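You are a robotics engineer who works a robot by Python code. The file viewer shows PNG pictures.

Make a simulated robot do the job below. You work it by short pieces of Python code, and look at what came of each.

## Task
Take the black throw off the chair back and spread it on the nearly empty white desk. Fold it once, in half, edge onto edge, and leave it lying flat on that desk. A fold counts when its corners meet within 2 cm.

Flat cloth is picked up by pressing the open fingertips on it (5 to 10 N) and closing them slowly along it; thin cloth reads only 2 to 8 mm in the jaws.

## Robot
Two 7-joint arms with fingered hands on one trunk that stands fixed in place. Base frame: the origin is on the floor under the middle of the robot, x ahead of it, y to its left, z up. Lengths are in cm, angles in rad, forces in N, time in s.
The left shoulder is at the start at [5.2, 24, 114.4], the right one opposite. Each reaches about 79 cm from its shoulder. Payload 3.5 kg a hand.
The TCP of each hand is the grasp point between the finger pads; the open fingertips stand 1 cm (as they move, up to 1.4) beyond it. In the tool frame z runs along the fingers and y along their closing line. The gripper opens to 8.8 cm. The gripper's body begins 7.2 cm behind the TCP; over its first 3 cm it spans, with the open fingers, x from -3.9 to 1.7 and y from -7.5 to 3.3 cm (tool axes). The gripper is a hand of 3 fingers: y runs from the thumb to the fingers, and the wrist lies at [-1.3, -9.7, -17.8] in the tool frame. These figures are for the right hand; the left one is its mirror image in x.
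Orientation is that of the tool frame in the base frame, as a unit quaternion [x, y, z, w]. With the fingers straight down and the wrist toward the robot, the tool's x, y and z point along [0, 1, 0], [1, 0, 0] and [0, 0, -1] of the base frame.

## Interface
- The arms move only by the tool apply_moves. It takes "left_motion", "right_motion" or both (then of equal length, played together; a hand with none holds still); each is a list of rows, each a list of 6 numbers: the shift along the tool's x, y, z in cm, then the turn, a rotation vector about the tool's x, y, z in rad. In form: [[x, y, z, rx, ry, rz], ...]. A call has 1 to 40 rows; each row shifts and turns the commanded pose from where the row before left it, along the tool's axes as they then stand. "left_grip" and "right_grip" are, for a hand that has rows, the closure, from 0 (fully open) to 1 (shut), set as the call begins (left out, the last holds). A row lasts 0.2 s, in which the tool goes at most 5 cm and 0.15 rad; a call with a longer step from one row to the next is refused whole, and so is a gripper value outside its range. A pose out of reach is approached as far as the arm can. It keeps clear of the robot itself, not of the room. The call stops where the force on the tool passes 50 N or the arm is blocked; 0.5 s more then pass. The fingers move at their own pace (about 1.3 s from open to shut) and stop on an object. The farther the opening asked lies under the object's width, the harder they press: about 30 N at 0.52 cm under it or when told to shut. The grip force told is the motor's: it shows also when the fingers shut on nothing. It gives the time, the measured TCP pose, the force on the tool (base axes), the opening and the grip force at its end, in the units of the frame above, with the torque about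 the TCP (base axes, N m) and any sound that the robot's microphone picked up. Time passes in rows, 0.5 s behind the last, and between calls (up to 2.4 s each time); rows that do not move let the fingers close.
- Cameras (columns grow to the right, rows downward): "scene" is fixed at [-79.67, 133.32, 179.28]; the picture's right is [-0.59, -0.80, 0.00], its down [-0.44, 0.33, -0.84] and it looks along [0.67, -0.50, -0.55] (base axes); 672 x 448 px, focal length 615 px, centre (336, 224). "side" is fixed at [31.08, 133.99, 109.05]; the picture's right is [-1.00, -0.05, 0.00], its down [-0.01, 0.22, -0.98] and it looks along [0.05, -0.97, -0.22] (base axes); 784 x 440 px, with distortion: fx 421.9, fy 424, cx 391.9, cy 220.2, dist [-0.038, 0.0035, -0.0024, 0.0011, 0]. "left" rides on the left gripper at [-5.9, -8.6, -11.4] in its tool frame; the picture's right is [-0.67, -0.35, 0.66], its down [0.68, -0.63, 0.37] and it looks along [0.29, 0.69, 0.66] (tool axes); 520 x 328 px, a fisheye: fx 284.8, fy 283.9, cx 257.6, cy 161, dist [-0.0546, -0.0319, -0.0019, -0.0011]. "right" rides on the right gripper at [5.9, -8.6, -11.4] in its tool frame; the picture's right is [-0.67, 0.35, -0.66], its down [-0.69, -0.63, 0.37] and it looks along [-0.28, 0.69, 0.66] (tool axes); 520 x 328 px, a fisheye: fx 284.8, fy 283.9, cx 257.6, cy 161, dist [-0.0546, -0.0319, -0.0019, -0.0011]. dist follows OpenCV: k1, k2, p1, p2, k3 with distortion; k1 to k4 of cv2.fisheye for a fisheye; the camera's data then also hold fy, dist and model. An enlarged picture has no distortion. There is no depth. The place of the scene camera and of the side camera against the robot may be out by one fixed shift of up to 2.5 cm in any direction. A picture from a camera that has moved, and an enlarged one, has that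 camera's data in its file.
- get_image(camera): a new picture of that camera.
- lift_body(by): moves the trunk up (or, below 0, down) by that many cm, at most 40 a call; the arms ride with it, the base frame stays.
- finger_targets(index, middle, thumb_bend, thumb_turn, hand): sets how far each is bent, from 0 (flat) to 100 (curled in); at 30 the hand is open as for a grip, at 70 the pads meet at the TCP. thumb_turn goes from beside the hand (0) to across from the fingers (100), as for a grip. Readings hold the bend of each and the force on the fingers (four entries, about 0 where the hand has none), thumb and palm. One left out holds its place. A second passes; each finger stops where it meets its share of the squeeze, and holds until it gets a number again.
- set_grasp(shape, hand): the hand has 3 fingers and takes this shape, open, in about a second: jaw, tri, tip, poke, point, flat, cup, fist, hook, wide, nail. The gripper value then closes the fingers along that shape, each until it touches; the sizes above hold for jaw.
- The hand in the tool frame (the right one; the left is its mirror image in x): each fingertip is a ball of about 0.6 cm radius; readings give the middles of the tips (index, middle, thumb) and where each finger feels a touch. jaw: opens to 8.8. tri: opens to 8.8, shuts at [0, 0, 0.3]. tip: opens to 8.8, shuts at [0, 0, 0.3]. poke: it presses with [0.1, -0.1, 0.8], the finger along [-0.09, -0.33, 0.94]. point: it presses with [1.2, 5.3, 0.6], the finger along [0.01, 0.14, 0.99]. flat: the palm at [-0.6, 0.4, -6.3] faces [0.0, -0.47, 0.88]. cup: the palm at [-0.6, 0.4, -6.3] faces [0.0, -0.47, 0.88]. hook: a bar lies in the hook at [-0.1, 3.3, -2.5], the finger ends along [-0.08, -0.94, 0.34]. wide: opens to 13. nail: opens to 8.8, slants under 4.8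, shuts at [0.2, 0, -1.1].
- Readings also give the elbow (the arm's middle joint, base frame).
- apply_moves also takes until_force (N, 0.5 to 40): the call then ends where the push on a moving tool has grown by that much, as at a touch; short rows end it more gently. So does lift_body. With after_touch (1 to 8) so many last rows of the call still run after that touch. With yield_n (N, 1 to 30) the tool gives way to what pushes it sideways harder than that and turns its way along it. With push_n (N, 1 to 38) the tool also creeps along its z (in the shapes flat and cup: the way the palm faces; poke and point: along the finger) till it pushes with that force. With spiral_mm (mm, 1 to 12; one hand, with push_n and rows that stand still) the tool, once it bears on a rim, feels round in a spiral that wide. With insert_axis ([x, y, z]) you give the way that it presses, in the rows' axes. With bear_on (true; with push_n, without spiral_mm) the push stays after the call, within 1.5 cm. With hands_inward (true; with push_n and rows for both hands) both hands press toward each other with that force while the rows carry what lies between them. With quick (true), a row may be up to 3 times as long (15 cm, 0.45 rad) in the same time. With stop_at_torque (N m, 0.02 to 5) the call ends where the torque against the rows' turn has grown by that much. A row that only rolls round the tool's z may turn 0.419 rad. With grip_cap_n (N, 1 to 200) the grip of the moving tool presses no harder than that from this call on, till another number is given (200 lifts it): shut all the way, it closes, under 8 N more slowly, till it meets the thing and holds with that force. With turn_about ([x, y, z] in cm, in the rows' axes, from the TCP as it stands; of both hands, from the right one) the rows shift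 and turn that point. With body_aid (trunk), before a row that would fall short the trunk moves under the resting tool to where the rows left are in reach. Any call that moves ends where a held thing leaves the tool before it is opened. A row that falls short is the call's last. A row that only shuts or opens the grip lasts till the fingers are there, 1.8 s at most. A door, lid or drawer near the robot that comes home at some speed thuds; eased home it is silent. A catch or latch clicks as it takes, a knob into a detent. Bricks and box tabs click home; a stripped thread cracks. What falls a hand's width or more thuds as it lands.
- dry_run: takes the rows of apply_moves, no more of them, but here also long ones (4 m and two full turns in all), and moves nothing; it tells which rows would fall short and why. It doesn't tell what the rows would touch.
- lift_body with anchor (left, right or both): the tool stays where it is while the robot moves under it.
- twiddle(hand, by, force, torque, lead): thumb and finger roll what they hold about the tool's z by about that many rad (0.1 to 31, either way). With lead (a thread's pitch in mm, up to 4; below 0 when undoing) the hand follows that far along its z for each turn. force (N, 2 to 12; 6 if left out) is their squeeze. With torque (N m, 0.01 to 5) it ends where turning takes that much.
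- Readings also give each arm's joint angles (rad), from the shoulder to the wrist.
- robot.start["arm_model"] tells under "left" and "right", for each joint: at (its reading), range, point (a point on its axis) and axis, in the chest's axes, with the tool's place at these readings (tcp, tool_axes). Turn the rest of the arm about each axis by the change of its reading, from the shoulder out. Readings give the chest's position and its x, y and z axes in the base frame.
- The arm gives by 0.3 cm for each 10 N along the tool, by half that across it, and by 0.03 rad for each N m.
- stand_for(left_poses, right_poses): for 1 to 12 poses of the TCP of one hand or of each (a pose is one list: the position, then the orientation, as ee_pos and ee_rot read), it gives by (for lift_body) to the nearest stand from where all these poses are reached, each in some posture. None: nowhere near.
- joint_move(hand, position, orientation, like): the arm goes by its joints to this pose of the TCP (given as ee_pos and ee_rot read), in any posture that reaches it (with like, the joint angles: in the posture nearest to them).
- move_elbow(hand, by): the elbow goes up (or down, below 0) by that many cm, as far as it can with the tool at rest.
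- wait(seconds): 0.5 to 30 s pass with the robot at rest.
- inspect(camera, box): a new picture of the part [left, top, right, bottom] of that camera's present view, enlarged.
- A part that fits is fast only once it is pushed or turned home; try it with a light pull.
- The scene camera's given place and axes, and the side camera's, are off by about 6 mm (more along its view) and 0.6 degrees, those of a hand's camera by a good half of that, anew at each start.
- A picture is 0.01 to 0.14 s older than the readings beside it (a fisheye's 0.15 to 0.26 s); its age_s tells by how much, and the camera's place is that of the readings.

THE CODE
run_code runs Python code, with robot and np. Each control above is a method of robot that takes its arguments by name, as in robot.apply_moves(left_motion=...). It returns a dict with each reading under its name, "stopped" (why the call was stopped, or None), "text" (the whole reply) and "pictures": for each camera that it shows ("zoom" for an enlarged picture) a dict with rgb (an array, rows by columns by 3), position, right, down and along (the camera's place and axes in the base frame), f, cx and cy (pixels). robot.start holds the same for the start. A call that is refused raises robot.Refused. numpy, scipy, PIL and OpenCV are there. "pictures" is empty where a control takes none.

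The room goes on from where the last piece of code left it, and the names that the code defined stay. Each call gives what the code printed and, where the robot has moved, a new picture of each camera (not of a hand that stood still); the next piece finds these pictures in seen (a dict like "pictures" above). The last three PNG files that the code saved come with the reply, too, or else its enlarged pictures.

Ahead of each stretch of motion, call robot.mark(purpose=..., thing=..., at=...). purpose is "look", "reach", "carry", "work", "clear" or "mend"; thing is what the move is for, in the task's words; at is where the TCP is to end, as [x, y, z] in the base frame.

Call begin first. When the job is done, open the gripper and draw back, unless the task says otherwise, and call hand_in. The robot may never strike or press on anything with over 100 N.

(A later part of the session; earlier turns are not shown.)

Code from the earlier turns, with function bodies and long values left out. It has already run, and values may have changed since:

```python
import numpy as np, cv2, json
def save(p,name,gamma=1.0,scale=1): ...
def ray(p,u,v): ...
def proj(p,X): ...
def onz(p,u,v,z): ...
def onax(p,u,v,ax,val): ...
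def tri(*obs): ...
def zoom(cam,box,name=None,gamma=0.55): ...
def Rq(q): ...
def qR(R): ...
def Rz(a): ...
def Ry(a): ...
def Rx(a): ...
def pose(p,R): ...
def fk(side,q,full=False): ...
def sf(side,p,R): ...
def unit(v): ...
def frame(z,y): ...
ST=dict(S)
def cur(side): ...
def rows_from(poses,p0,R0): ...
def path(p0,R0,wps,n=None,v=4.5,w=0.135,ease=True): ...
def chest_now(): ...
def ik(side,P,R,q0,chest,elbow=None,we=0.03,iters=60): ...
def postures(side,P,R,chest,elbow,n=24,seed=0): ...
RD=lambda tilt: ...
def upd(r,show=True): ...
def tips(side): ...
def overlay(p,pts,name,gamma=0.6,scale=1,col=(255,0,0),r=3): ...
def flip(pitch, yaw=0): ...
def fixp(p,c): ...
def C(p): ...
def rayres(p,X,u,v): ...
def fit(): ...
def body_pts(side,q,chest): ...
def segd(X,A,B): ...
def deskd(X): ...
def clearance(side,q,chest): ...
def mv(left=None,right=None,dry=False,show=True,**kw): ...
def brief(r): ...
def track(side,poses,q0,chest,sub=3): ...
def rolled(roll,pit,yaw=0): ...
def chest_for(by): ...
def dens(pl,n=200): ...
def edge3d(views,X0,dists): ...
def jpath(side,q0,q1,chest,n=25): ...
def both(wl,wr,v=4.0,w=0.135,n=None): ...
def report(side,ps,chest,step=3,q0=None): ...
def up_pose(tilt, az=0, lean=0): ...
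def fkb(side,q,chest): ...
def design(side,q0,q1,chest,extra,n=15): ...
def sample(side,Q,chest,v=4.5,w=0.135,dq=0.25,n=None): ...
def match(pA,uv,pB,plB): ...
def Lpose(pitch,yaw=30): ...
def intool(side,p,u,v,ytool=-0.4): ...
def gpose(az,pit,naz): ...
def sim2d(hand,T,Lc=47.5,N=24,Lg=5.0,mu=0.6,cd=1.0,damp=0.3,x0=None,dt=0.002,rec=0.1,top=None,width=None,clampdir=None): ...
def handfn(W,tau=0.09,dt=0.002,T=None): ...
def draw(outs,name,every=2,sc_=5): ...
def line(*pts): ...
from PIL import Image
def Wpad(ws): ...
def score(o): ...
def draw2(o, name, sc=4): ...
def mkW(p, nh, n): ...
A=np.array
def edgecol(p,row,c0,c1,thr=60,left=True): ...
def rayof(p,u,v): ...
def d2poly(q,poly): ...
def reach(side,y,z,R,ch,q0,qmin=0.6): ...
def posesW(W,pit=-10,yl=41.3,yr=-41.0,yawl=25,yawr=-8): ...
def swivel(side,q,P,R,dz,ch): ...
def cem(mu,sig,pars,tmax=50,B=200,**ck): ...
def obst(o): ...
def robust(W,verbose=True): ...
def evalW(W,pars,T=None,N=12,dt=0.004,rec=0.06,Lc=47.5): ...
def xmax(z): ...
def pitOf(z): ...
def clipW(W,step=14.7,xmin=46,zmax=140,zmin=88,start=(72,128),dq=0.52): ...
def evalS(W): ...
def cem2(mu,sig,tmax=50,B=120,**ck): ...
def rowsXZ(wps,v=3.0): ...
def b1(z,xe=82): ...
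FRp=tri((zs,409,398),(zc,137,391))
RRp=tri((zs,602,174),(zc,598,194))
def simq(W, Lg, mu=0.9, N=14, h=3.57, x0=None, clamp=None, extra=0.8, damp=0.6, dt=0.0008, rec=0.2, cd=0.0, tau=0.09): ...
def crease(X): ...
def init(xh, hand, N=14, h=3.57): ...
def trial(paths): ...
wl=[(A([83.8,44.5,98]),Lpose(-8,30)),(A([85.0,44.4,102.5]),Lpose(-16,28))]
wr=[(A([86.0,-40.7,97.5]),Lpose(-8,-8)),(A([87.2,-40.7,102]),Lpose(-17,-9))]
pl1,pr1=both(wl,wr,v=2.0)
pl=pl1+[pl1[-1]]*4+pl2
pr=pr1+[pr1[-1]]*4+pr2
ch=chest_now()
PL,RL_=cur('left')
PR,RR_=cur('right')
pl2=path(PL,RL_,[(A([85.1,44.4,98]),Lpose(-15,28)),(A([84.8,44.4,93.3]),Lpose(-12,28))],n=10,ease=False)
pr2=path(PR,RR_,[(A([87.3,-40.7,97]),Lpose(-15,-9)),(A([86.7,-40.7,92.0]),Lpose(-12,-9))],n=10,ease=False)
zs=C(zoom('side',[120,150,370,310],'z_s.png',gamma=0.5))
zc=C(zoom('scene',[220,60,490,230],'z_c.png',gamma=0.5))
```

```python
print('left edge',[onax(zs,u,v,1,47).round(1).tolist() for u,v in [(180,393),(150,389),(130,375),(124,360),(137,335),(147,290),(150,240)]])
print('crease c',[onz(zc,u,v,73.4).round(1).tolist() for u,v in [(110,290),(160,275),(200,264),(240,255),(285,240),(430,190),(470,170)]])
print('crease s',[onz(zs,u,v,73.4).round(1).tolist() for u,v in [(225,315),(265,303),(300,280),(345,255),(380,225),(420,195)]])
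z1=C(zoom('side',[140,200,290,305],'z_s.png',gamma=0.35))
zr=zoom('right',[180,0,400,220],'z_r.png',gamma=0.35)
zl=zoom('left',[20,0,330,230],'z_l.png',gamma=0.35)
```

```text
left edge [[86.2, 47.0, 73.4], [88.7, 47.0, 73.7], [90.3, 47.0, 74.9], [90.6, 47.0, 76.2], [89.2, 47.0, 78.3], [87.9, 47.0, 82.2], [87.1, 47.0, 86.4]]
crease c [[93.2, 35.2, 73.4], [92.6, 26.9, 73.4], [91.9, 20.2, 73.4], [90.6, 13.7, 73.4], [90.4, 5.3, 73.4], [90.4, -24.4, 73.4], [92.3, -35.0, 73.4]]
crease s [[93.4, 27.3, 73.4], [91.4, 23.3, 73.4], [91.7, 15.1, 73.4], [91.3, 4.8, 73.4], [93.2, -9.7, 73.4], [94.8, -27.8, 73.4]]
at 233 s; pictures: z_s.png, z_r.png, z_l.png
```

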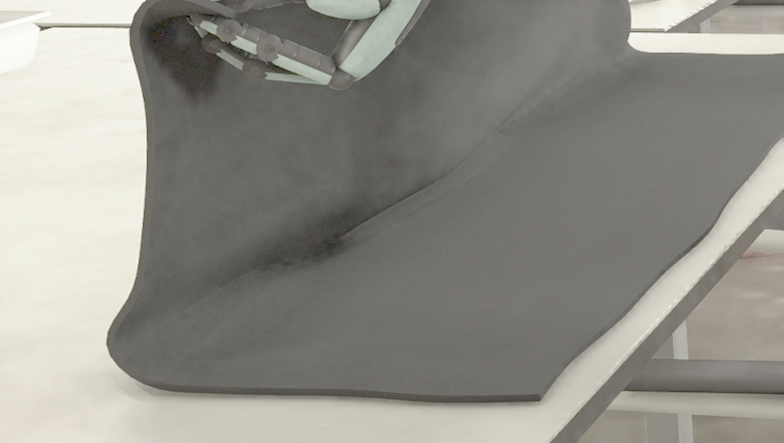

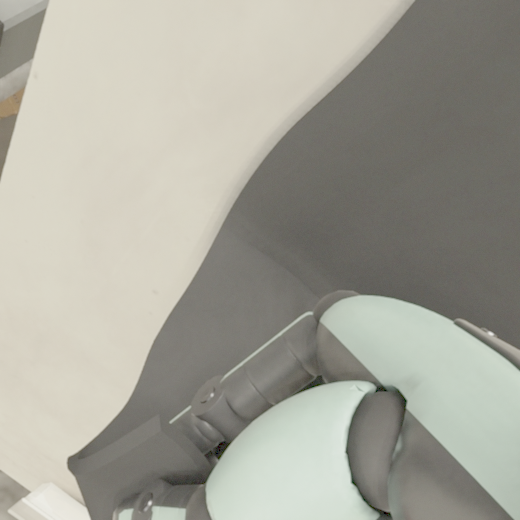

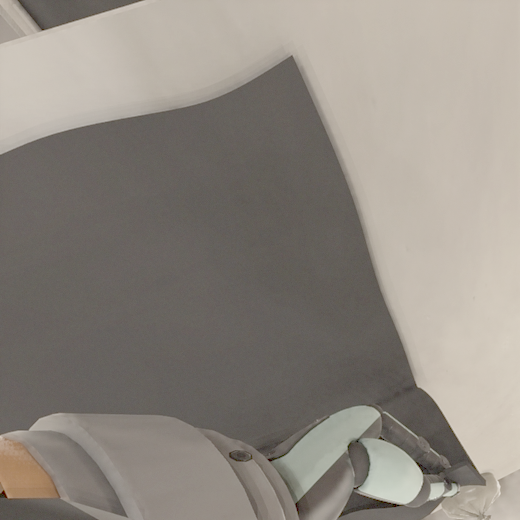

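```python
ch=chest_now()
PL,RL_=cur('left');PR,RR_=cur('right')
pl2=path(PL,RL_,[(A([83.5,44.5,89.6]),Lpose(-4,28))],n=5,ease=False)
pr2=path(PR,RR_,[(A([85.7,-40.6,87.6]),Lpose(-5,-9))],n=5,ease=False)
report('left',pl2,ch,20);report('right',pr2,ch,20)
robot.mark(purpose='work',thing='black throw: fold it in half',at=[85.7,-40.6,87.6])
r=mv(left=pl2,right=pr2)
zs=C(zoom('side',[120,150,370,310],'z_s.png',gamma=0.4))
zc=C(zoom('scene',[220,60,490,230],'z_c.png',gamma=0.4))
zr=zoom('right',[180,0,400,220],'z_r.png',gamma=0.35)
```

```text
l 0 [84.5  44.44 92.52] [ 1.72  0.91 -1.64  0.71  1.05 -0.69 -1.64] [ 39.62  36.17 104.58] e0.00 chair 4.6 upper desk 13.4 fing
l 4 [83.5 44.5 89.6] [ 1.7   0.9  -1.64  0.71  1.19 -0.75 -1.76] [ 39.62  36.16 104.  ] e0.00 chair 4.2 upper desk 10.5 fing
r 0 [ 86.44 -40.7   91.08] [ 1.59  0.89 -1.33  0.68  1.13 -0.46 -2.28] [ 39.14 -37.22 101.51] e0.00 chair 46.2 upper desk 11.9 fing
r 4 [ 85.7 -40.6  87.6] [ 1.56  0.87 -1.34  0.66  1.26 -0.52 -2.37] [ 39.25 -36.81 100.66] e0.00 chair 46.1 upper desk 8.5 fing
t 234.5 stopped None
left [83.44, 44.31, 89.81] [-0.59, 0.344, -0.387, 0.62] F [0.4, -1.6, -0.7] w 0.0 gf 30.1 ff [0.0, 0.1, 0.1, 0.2, 0.0, 0.1] 
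    q [1.709, 0.916, -1.628, 0.752, 1.166, -0.771, -1.73] elbow [38.76, 36.62, 104.29]
right [85.79, -40.49, 87.68] [0.433, -0.518, 0.558, -0.482] F [0.6, 1.0, 0.2] w 0.0 gf 30.0 ff [0.0, 0.1, 0.0, 0.0, 0.0, 0.0] 
    q [1.56, 0.887, -1.332, 0.684, 1.239, -0.525, -2.346] elbow [38.54, -37.22, 100.97]
{"left joints allow a turn about the tool's z of": [0.524, -2.094], "right joints allow a turn about the tool's z of": [0.524, -1.047]}
chest [6.18, 0.03, 103.75] [-12.5, 33.0]
at 235 s; pictures: scene, right, left, side, z_s.png, z_c.png, z_r.png
```

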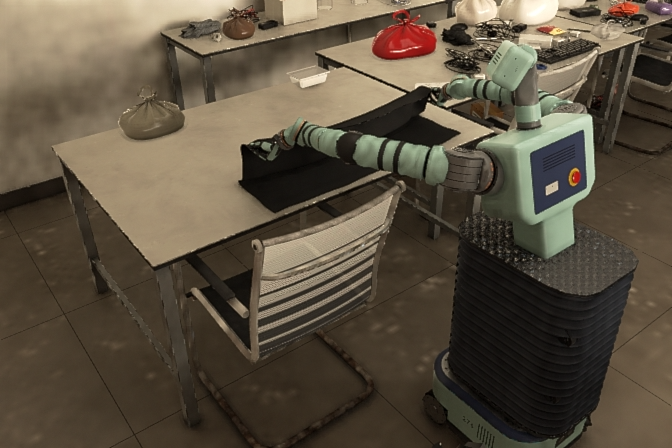

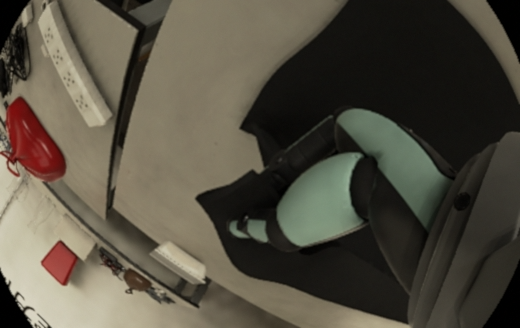

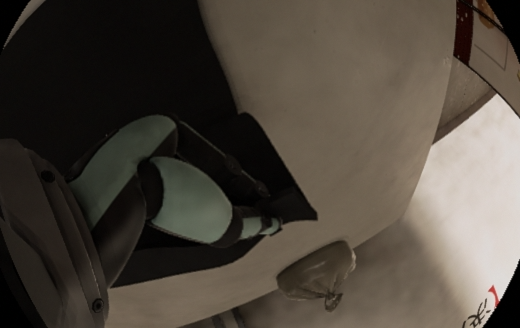

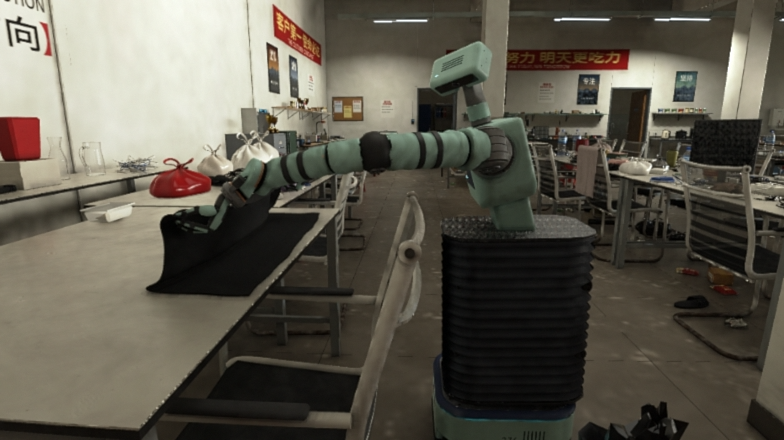

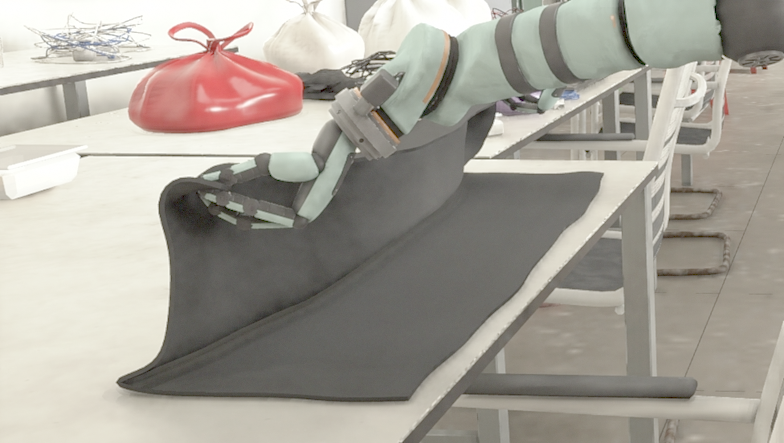

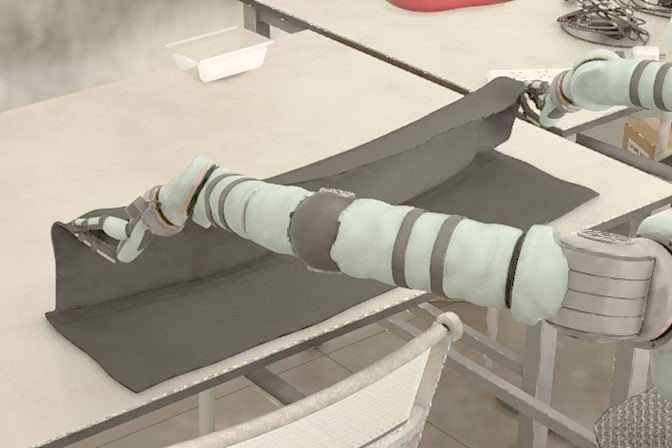

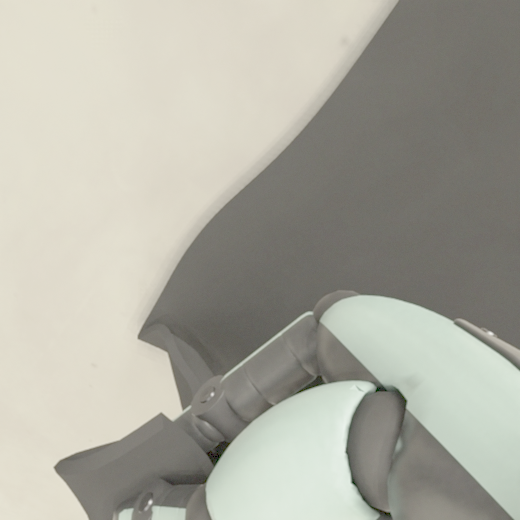

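```python
HL=tri((zs,117,383),(zc,45,314));HR=tri((zr,138,337),(zc,492,150))
print('heelL',HL,'heelR',HR)
print('len',np.linalg.norm(HL[0]-FRp[0]),np.linalg.norm(HR[0]-RRp[0]))
zFRs=C(zoom('side',[230,280,270,305],'z_s.png',gamma=0.5))
zRRs=C(zoom('side',[300,203,340,228],'z_s2.png',gamma=0.5))
zRRc=C(zoom('scene',[440,120,480,146],'z_c.png',gamma=0.5))
zFRc=C(zoom('scene',[255,198,295,224],'z_c2.png',gamma=0.5))
im=Image.new('RGB',(1456,896))
for i,n in enumerate(['z_s.png','z_c2.png','z_s2.png','z_c.png']):
    im.paste(Image.open(n),((i%2)*784,(i//2)*448))
im.save('m.png')
```

```text
heelL (array([91.65, 46.77, 74.04]), [0.0, 0.0]) heelR (array([ 95.6 , -42.94,  73.99]), [0.24, 0.24])
len 24.648093232540322 23.842015434941732
at 235 s; pictures: z_c.png, z_c2.png, m.png
```

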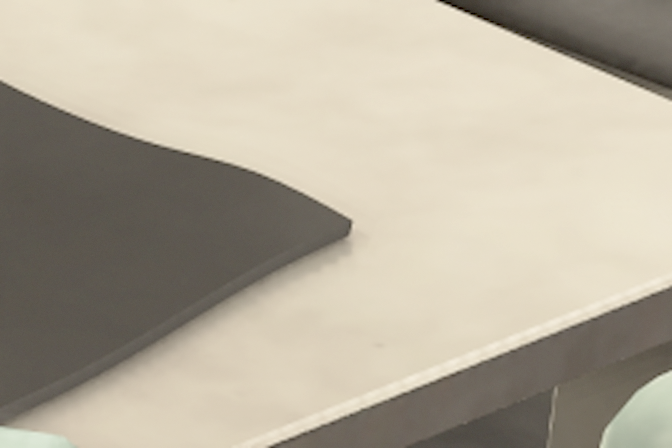

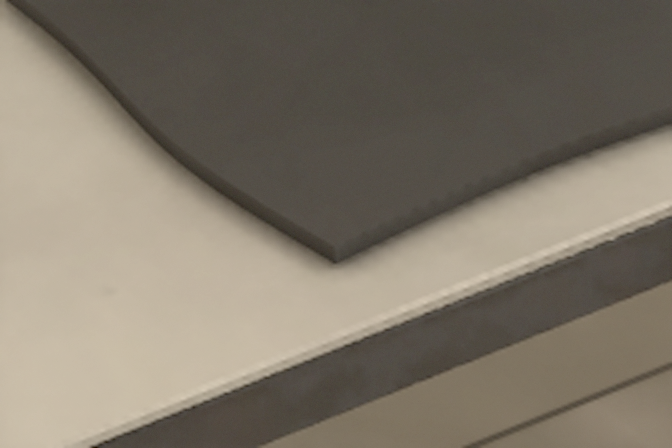

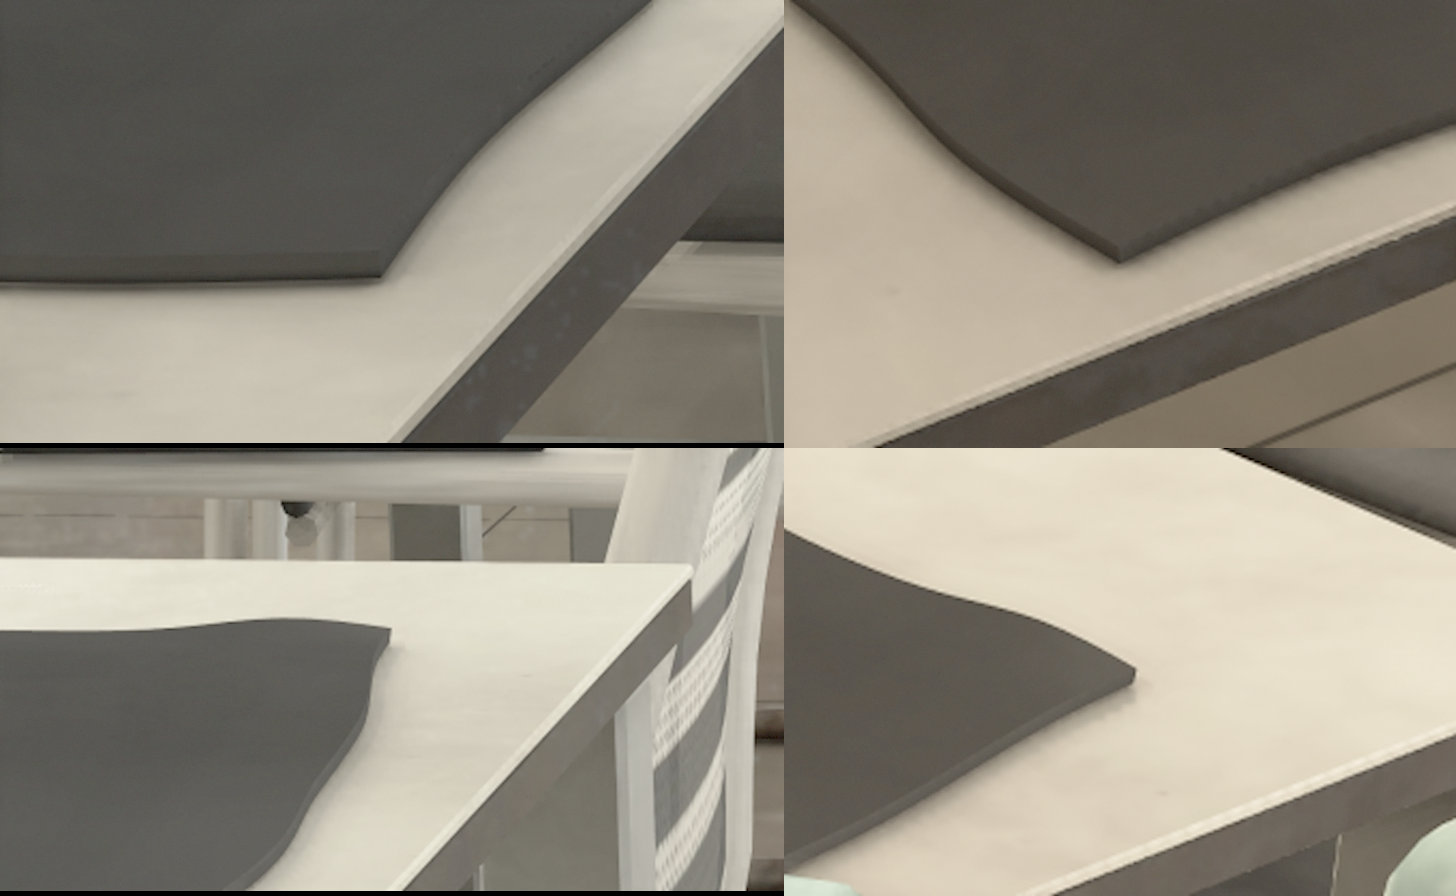

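```python
FRt=tri((zFRs,379,252),(zFRc,336,246));RRt=tri((zRRs,390,629-448),(zRRc,352,221));print(FRt,RRt)
ch=chest_now()
wl=[(A([77.5,44.7,86.0]),Lpose(12,31)),(A([72.5,44.9,81.5]),Lpose(25,34)),(A([70.2,44.9,78.0]),Lpose(30,35))]
wr=[(A([81.2,-40.6,84.3]),Lpose(11,-4)),(A([77.5,-40.7,80.7]),Lpose(24,1)),(A([75.8,-40.7,77.8]),Lpose(30,3))]
pl,pr=both(wl,wr,v=1.8)
print(len(pl),[round(float(np.linalg.norm(a[0]-b[0])),1) for a,b in zip(pl,pr)])
report('left',pl,ch,3);report('right',pr,ch,3)
```

```text
(array([67.  , 47.06, 73.49]), [0.01, 0.01]) (array([ 71.46, -44.34,  73.78]), [0.21, 0.21])
12 [84.9, 85.1, 85.2, 85.3, 85.4, 85.5, 85.6, 85.7, 85.7, 85.8, 85.8, 85.8]
l 0 [82.72 44.36 89.42] [ 1.71  0.93 -1.63  0.78  1.19 -0.81 -1.73] [ 39.21  36.98 104.41] e0.00 chair 4.5 upper desk 10.3 fing
l 3 [78.58 44.64 86.8 ] [ 1.71  1.02 -1.64  0.96  1.36 -1.04 -1.73] [ 38.    39.08 105.45] e0.00 chair 5.2 upper desk 7.8 fing
l 6 [74.73 44.84 83.76] [ 1.71  1.06 -1.66  1.06  1.49 -1.21 -1.71] [ 37.36  40.07 105.59] e0.00 chair 5.3 upper desk 4.9 fing
l 9 [71.46 44.9  80.11] [ 1.68  1.06 -1.69  1.1   1.59 -1.32 -1.69] [ 37.21  40.33 104.84] e0.00 chair 4.7 upper desk 1.6 fing
l 11 [70.2 44.9 78. ] [ 1.65  1.05 -1.7   1.11  1.61 -1.34 -1.68] [ 37.25  40.28 104.1 ] e0.00 chair 4.2 upper desk -0.4 fing
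r 0 [ 85.25 -40.5   87.33] [ 1.56  0.89 -1.33  0.69  1.29 -0.56 -2.38] [ 39.01 -37.3  100.81] e0.00 chair 46.2 upper desk 8.2 fing
r 3 [ 82.1  -40.58  85.05] [ 1.54  0.99 -1.31  0.83  1.52 -0.76 -2.51] [ 37.66 -39.8  101.54] e0.00 chair 46.8 upper desk 6.0 fing
r 6 [ 79.16 -40.67  82.51] [ 1.52  1.03 -1.28  0.88  1.72 -0.95 -2.62] [ 36.9  -40.94 101.59] e0.00 chair 47.1 upper desk 3.7 fing
r 9 [ 76.7  -40.7   79.52] [ 1.49  1.02 -1.26  0.84  1.87 -1.1  -2.72] [ 36.79 -40.99 100.93] e0.00 chair 47.1 upper desk 0.9 fing
r 11 [ 75.8 -40.7  77.8] [ 1.48  1.   -1.26  0.8   1.92 -1.15 -2.75] [ 36.95 -40.64 100.3 ] e0.00 chair 47.0 upper desk -0.6 fing
at 235 s; pictures: none, as the robot has not moved
```

```python
wr=[(A([81.2,-40.6,84.3]),Lpose(11,-5)),(A([77.5,-40.7,80.7]),Lpose(24,-1)),(A([75.6,-40.7,77.8]),Lpose(30,1))]
pl,pr=both(wl,wr,v=1.8)
robot.mark(purpose='work',thing='black throw: fold it in half',at=[75.6,-40.7,77.8])
r=mv(left=pl,right=pr)
r=robot.wait(seconds=1); upd(r,False); print({k:np.round(v,2).tolist() for k,v in r.items() if 'mean' in k})
zs=C(zoom('side',[135,190,345,310],'z_s.png',gamma=0.4))
zl=zoom('left',[190,100,370,280],'z_l.png',gamma=0.35)
zr=zoom('right',[150,100,330,280],'z_r.png',gamma=0.35)
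```

```text
t 238.4 stopped None
left [70.02, 44.86, 78.06] [0.693, -0.477, 0.154, -0.518] F [1.0, -1.1, -0.2] w 0.0 gf 29.8 ff [0.1, 0.0, 0.1, 0.1, 0.1, 0.0] 
    q [1.658, 1.054, -1.703, 1.124, 1.613, -1.344, -1.665] elbow [36.7, 40.75, 104.45]
right [75.37, -40.8, 77.81] [0.618, -0.61, 0.345, -0.357] F [-0.8, 0.8, 0.1] w 0.0 gf 30.2 ff [0.0, 0.1, 0.1, 0.0, 0.0, 0.0] 
    q [1.482, 1.023, -1.285, 0.852, 1.895, -1.15, -2.686] elbow [36.14, -40.91, 101.03]
{"left joints allow a turn about the tool's z of": [2.967, -6.283], "right joints allow a turn about the tool's z of": [6.283, -5.236]}
chest [6.01, 0.05, 103.81] [-12.5, 33.0]
{'left_mean force': [0.27, -1.41, -0.31], 'right_mean force': [-0.22, 0.85, -0.09]}
at 239 s; pictures: scene, right, left, side, z_s.png, z_l.png, z_r.png
```

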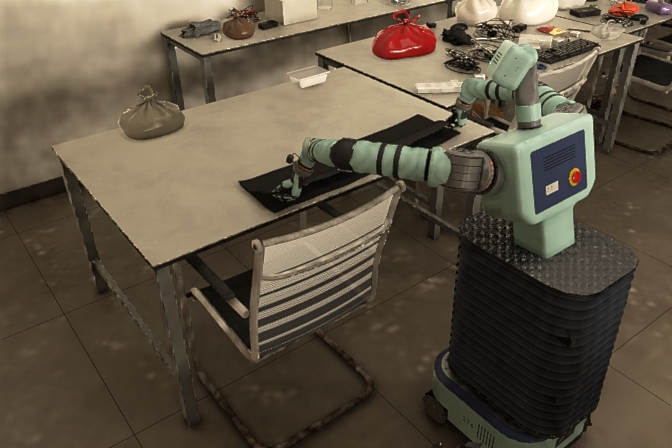

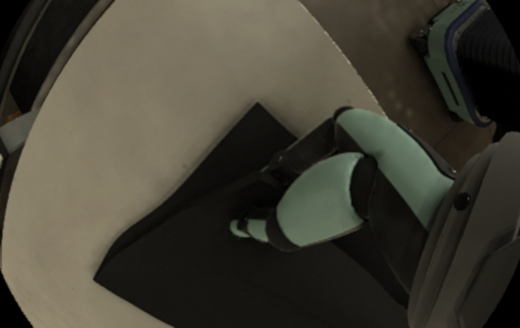

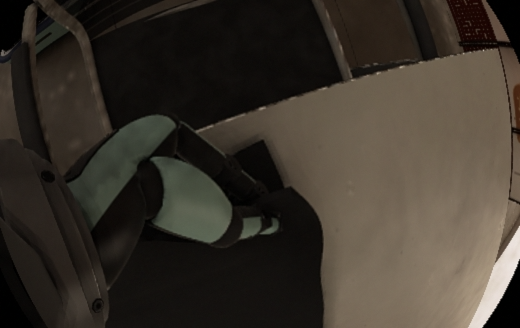

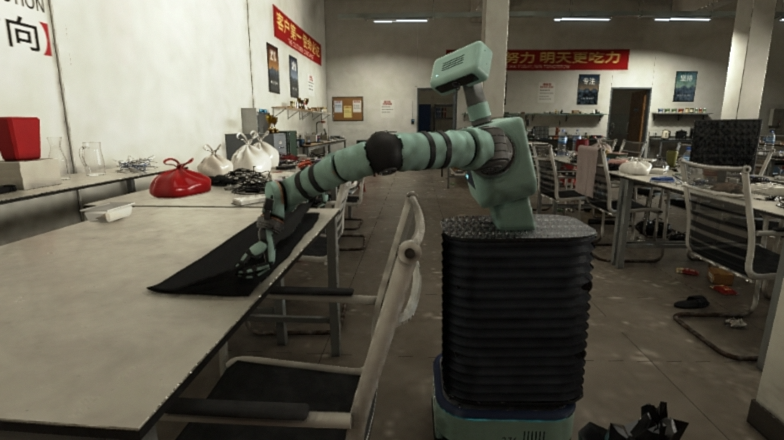

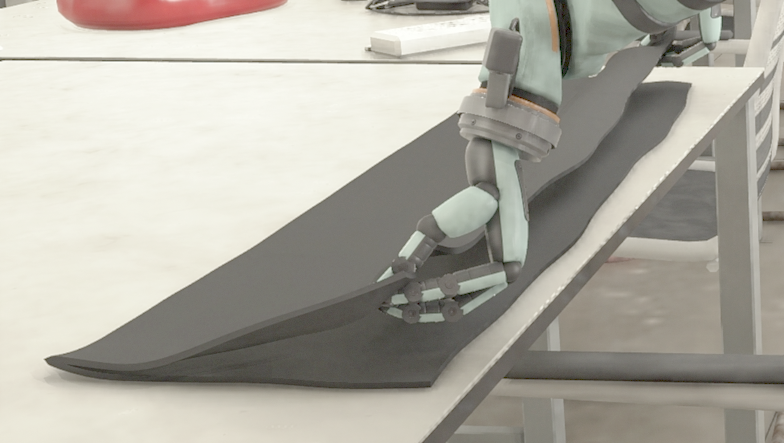

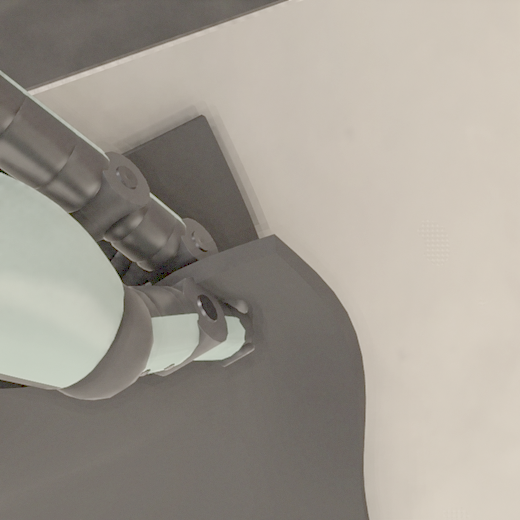

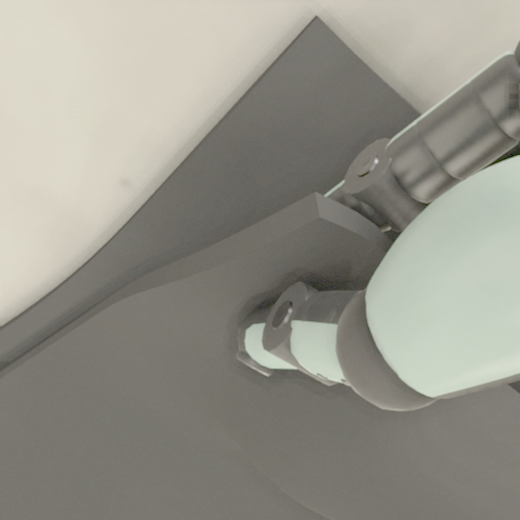

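```python
print('FR by left cam',onz(zl,204,117,73.45),'RR by right cam',onz(zr,317,17,73.5), tri((zr,317,17),(zRRs,390,629-448)))
print('FL',tri((zl,273,250),(zs,414,275)))
zRLs=C(zoom('side',[290,188,335,222],'z_s.png',gamma=0.35))
zRLc=C(zoom('scene',[425,100,480,140],'z_c.png',gamma=0.35))
for z in [78.5,79.5,80.5,81.5]:
    X=onz(zr,318,205,z);print(X.round(1),proj(zRLs,X).round(0),proj(zRLc,X).round(0))
zc=C(zoom('scene',[220,85,490,230],'z_c2.png',gamma=0.4))
```

```text
FR by left cam [67.25 46.63 73.45] RR by right cam [ 71.42 -44.49  73.5 ] (array([ 71.4 , -44.5 ,  73.57]), [0.01, 0.01])
FL (array([68.29, 45.77, 79.98]), [0.25, 0.25])
[ 73.3 -42.6  78.5] [[413. 187.]] [[375. 248.]]
[ 73.  -43.   79.5] [[423. 155.]] [[390. 221.]]
[ 72.8 -43.3  80.5] [[432. 123.]] [[406. 195.]]
[ 72.5 -43.7  81.5] [[441.  91.]] [[421. 169.]]
at 239 s; pictures: z_s.png, z_c.png, z_c2.png
```

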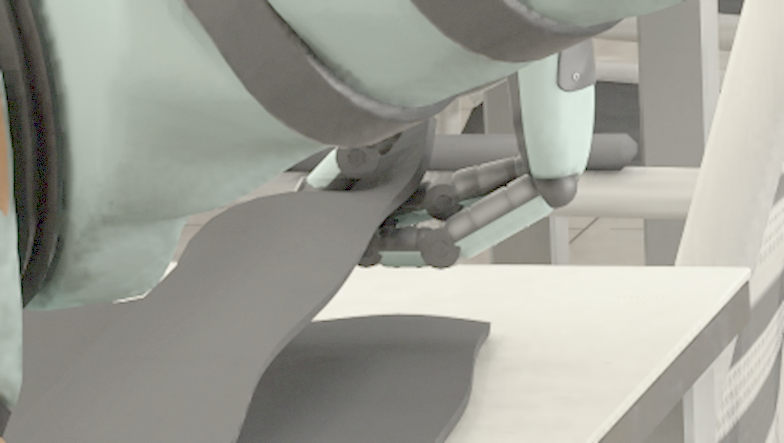

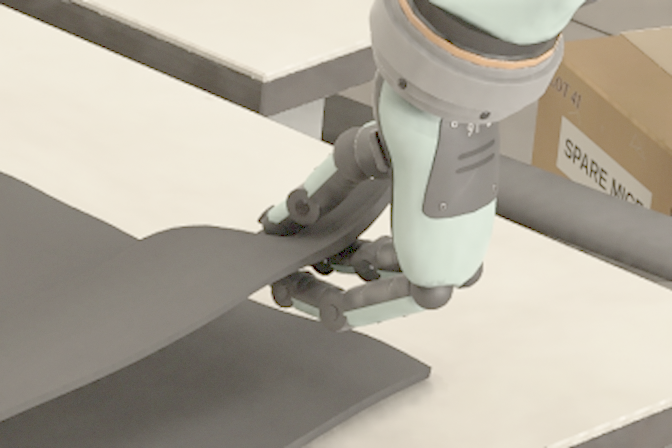

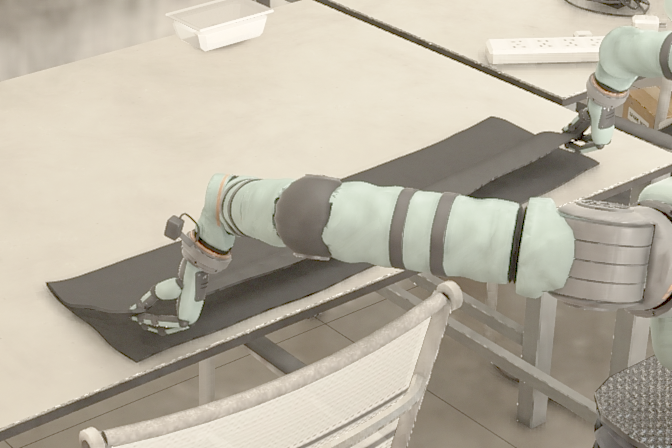

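```python
print('R PIP bottom',tri((zRLs,441,266),(zRLc,334,331)),'R DIP bottom',tri((zRLs,367,265),(zRLc,282,307)))
zLs=C(zoom('side',[225,245,285,285],'z_s.png',gamma=0.35))
zLc=C(zoom('scene',[262,175,312,210],'z_c.png',gamma=0.35))
print(proj(zLs,tips('left')).round(0),proj(zLc,tips('left')).round(0))
print(ST['left_bend'],ST['right_bend'])
```

```text
R PIP bottom (array([ 71.74, -39.23,  76.63]), [0.12, 0.12]) R DIP bottom (array([ 74.13, -39.08,  76.7 ]), [0.16, 0.16])
[[198. 285.]
 [190. 310.]
 [174. 276.]] [[165. 242.]
 [190. 250.]
 [162. 226.]]
[72.0, 71.0, 70.0, 100.0] [70.0, 70.0, 70.0, 100.0]
at 239 s; pictures: z_s.png, z_c.png
```

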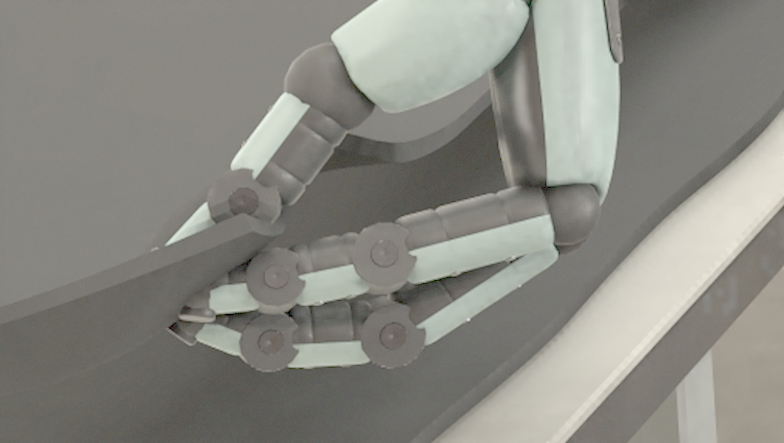

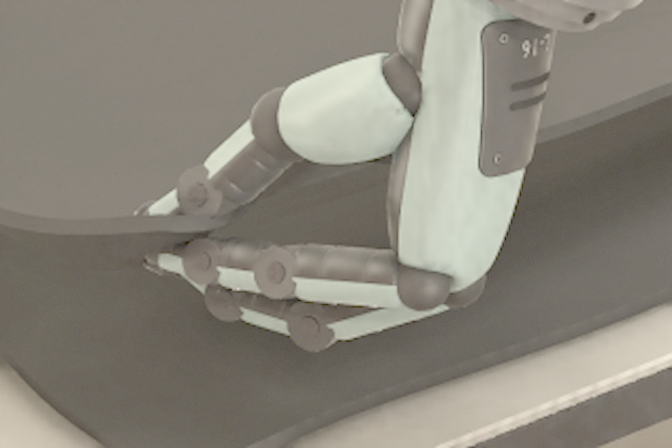

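```python
ch=chest_now()
wl=[(A([69.2,45.0,75.5]),Lpose(30,35))]
wr=[(A([74.6,-40.9,75.3]),Lpose(30,1))]
pl,pr=both(wl,wr,v=0.9)
pl+=[pl[-1]]*2;pr+=[pr[-1]]*2
report('left',pl,ch,30);report('right',pr,ch,30)
robot.mark(purpose='work',thing='black throw: corners onto corners',at=[74.6,-40.9,75.3])
r=mv(left=pl,right=pr)
zs=C(zoom('side',[135,190,345,310],'z_s.png',gamma=0.4))
zl=zoom('left',[190,100,370,280],'z_l.png',gamma=0.35)
zr=zoom('right',[150,100,330,280],'z_r.png',gamma=0.35)
```

```text
l 0 [69.88 44.89 77.63] [ 1.65  1.05 -1.7   1.11  1.61 -1.33 -1.68] [ 37.06  40.35 104.01] e0.00 chair 4.1 upper desk -0.8 fing
l 5 [69.2 45.  75.5] [ 1.61  1.04 -1.72  1.12  1.56 -1.29 -1.65] [ 36.95  40.47 103.09] e0.00 chair 3.5 upper desk -1.6 fing
r 0 [ 75.23 -40.83  77.41] [ 1.48  1.01 -1.29  0.84  1.89 -1.14 -2.69] [ 36.64 -40.86 100.45] e0.00 chair 47.1 upper desk -1.0 fing
r 5 [ 74.6 -40.9  75.3] [ 1.44  1.02 -1.3   0.87  1.86 -1.08 -2.69] [ 36.19 -41.29  99.54] e0.00 chair 47.1 upper desk -1.6 fing
t 240.7 stopped None
left [69.39, 45.04, 75.48] [0.69, -0.477, 0.151, -0.522] F [0.0, -1.2, 2.7] w 0.0 gf 29.9 ff [0.0, 0.0, 0.0, 0.0, 0.0, 0.0] 
    q [1.613, 1.042, -1.714, 1.129, 1.56, -1.302, -1.637] elbow [36.65, 40.61, 103.3]
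right [74.72, -40.94, 75.3] [0.617, -0.607, 0.348, -0.361] F [-0.8, 0.9, 0.6] w 0.0 gf 29.5 ff [0.1, 0.0, 0.0, 0.0, 0.0, 0.0] 
    q [1.428, 1.025, -1.283, 0.881, 1.852, -1.077, -2.688] elbow [35.4, -41.28, 99.81]
{'left_mean force': [0.48, -1.55, 1.67], 'right_mean force': [-0.4, 1.78, 0.45], "left joints allow a turn about the tool's z of": [2.967, -6.283], "right joints allow a turn about the tool's z of": [6.283, -5.061]}
chest [5.97, 0.03, 103.82] [-12.5, 33.0]
at 241 s; pictures: scene, right, left, side, z_s.png, z_l.png, z_r.png
```

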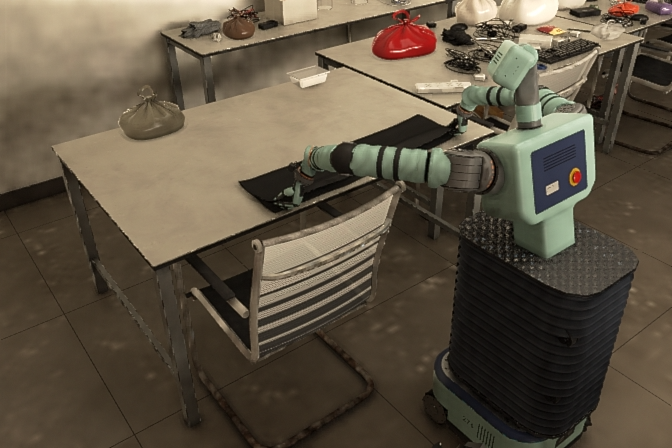

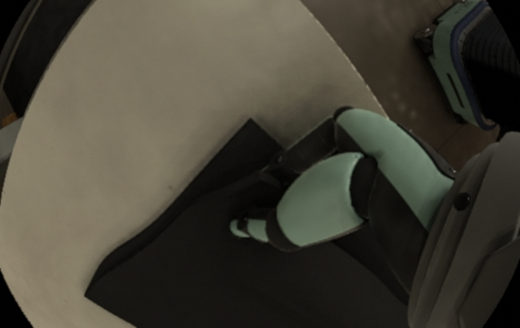

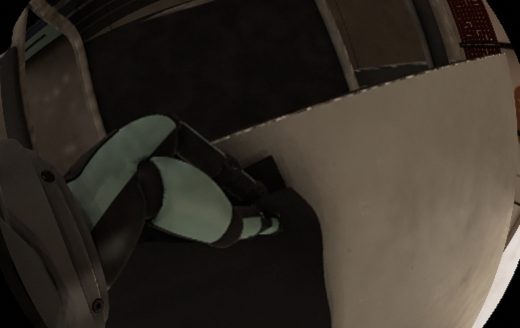

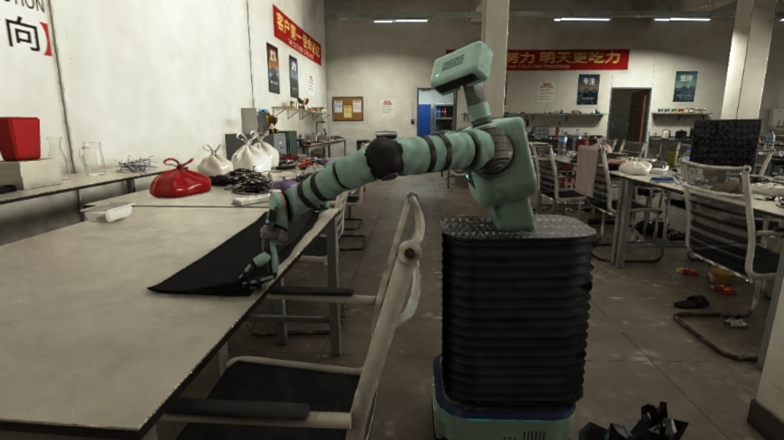

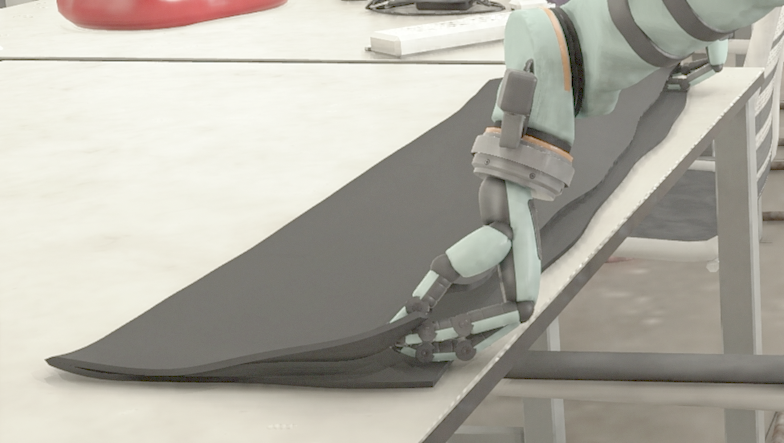

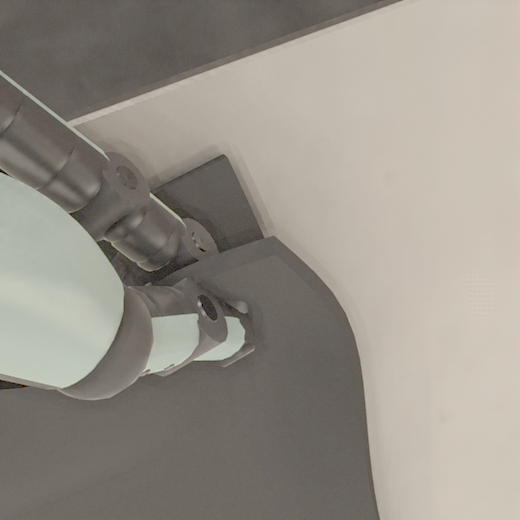

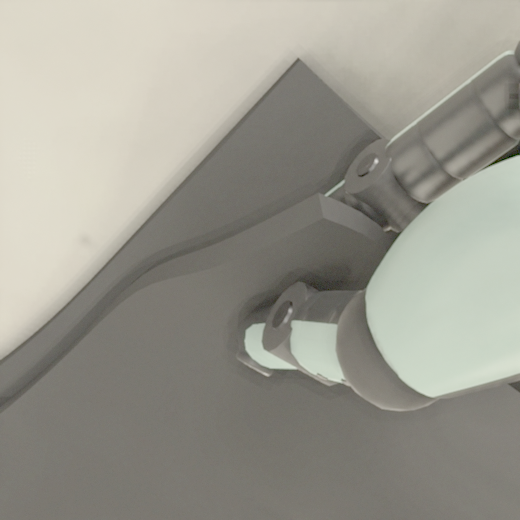

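```python
robot.mark(purpose='clear',thing='black throw',at=[74.7,-40.9,75.3])
r=robot.finger_targets(thumb_bend=45,hand='left'); upd(r,False); print(r['left_bend'],r['left_fingertips'],r['left_ft_force'])
r=robot.finger_targets(thumb_bend=45,hand='right'); upd(r,False); print(r['right_bend'],r['right_fingertips'],r['right_ft_force'])
zs=C(zoom('side',[195,240,295,305],'z_s.png',gamma=0.35))
zl=zoom('left',[190,100,370,280],'z_l.png',gamma=0.35)
zr=zoom('right',[150,100,330,280],'z_r.png',gamma=0.35)
```

```text
[79.0, 77.0, 60.0, 100.0] [[-0.14, -1.79, -0.71], [0.73, -1.34, -0.49], [0.66, -3.29, 0.17]] [-0.2, -0.8, -1.5]
[79.0, 78.0, 56.0, 100.0] [[0.31, -1.8, -0.75], [-0.88, -1.4, -0.51], [-0.68, -3.28, 0.19]] [0.1, -0.8, -0.5]
at 243 s; pictures: scene, right, left, side, z_s.png, z_l.png, z_r.png
```

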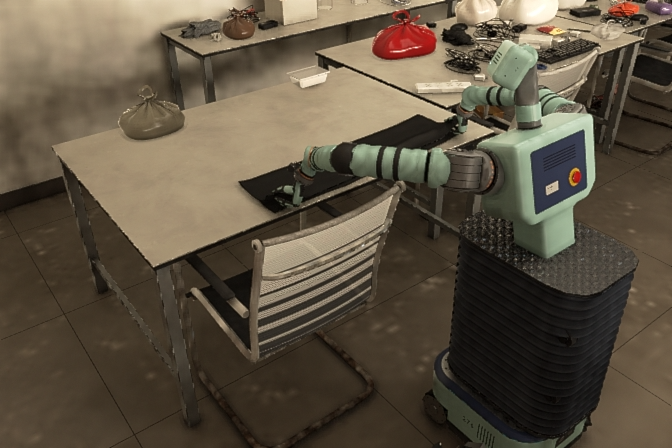

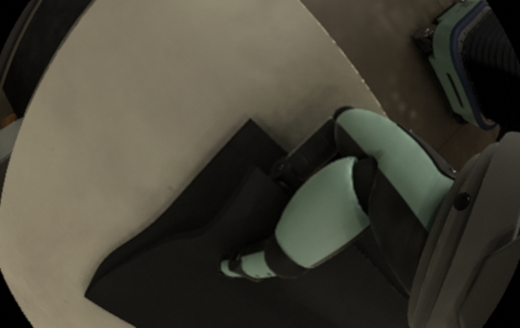

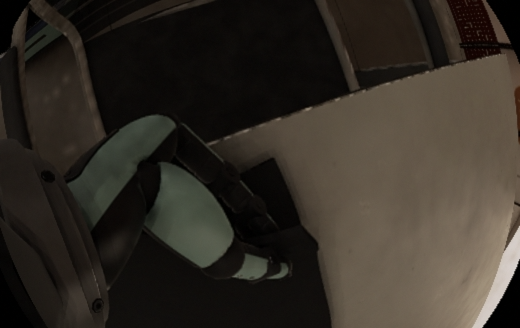

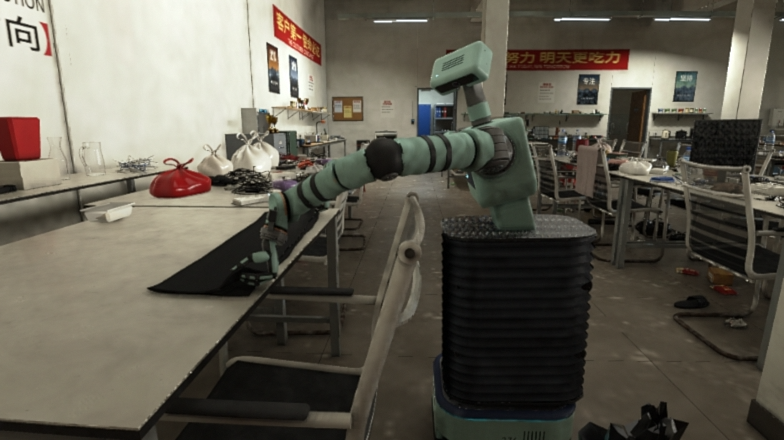

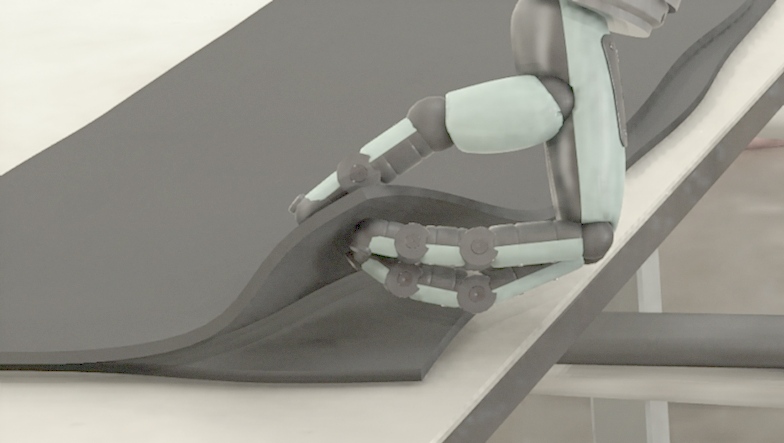

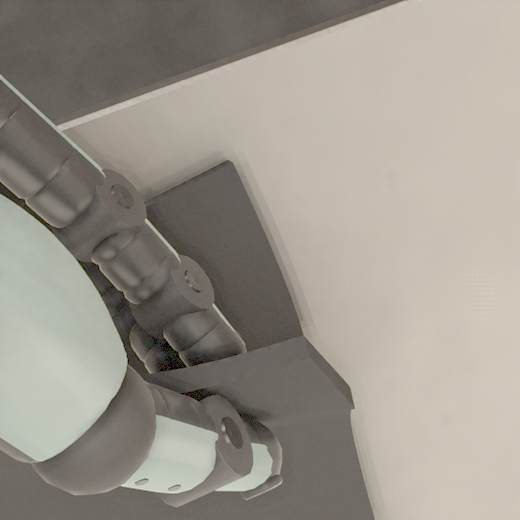

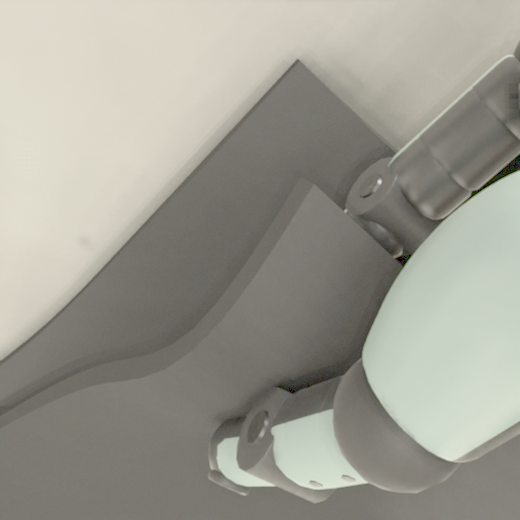

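```python
r=robot.wait(seconds=0.5); upd(r,False)
for s in ['left','right']: print(s,r[s+'_bend'],r[s+'_fingertips'],r[s+'_grip_width'],r[s+'_grip_force'],r[s+'_mean force'],r[s+'_finger forces'])
zs=C(zoom('side',[215,250,275,295],'z_s.png',gamma=0.35))
zRLs=C(zoom('side',[290,188,335,222],'z_s2.png',gamma=0.35))
zRLc=C(zoom('scene',[425,105,480,145],'z_c.png',gamma=0.35))
```

```text
left [79.0, 77.0, 60.0, 100.0] [[-0.14, -1.79, -0.71], [0.73, -1.34, -0.49], [0.66, -3.29, 0.17]] 0.54 0.0 [0.27, 0.17, 0.23] [0.0, 0.0, 0.0, 0.0, 0.0, 0.0]
right [79.0, 78.0, 56.0, 100.0] [[0.31, -1.8, -0.75], [-0.88, -1.4, -0.51], [-0.7, -3.44, 0.23]] 0.57 0.0 [0.23, -0.28, 0.29] [0.0, 0.0, 0.0, 0.0, 0.1, 0.1]
at 243 s; pictures: scene, side, z_s.png, z_s2.png, z_c.png
```

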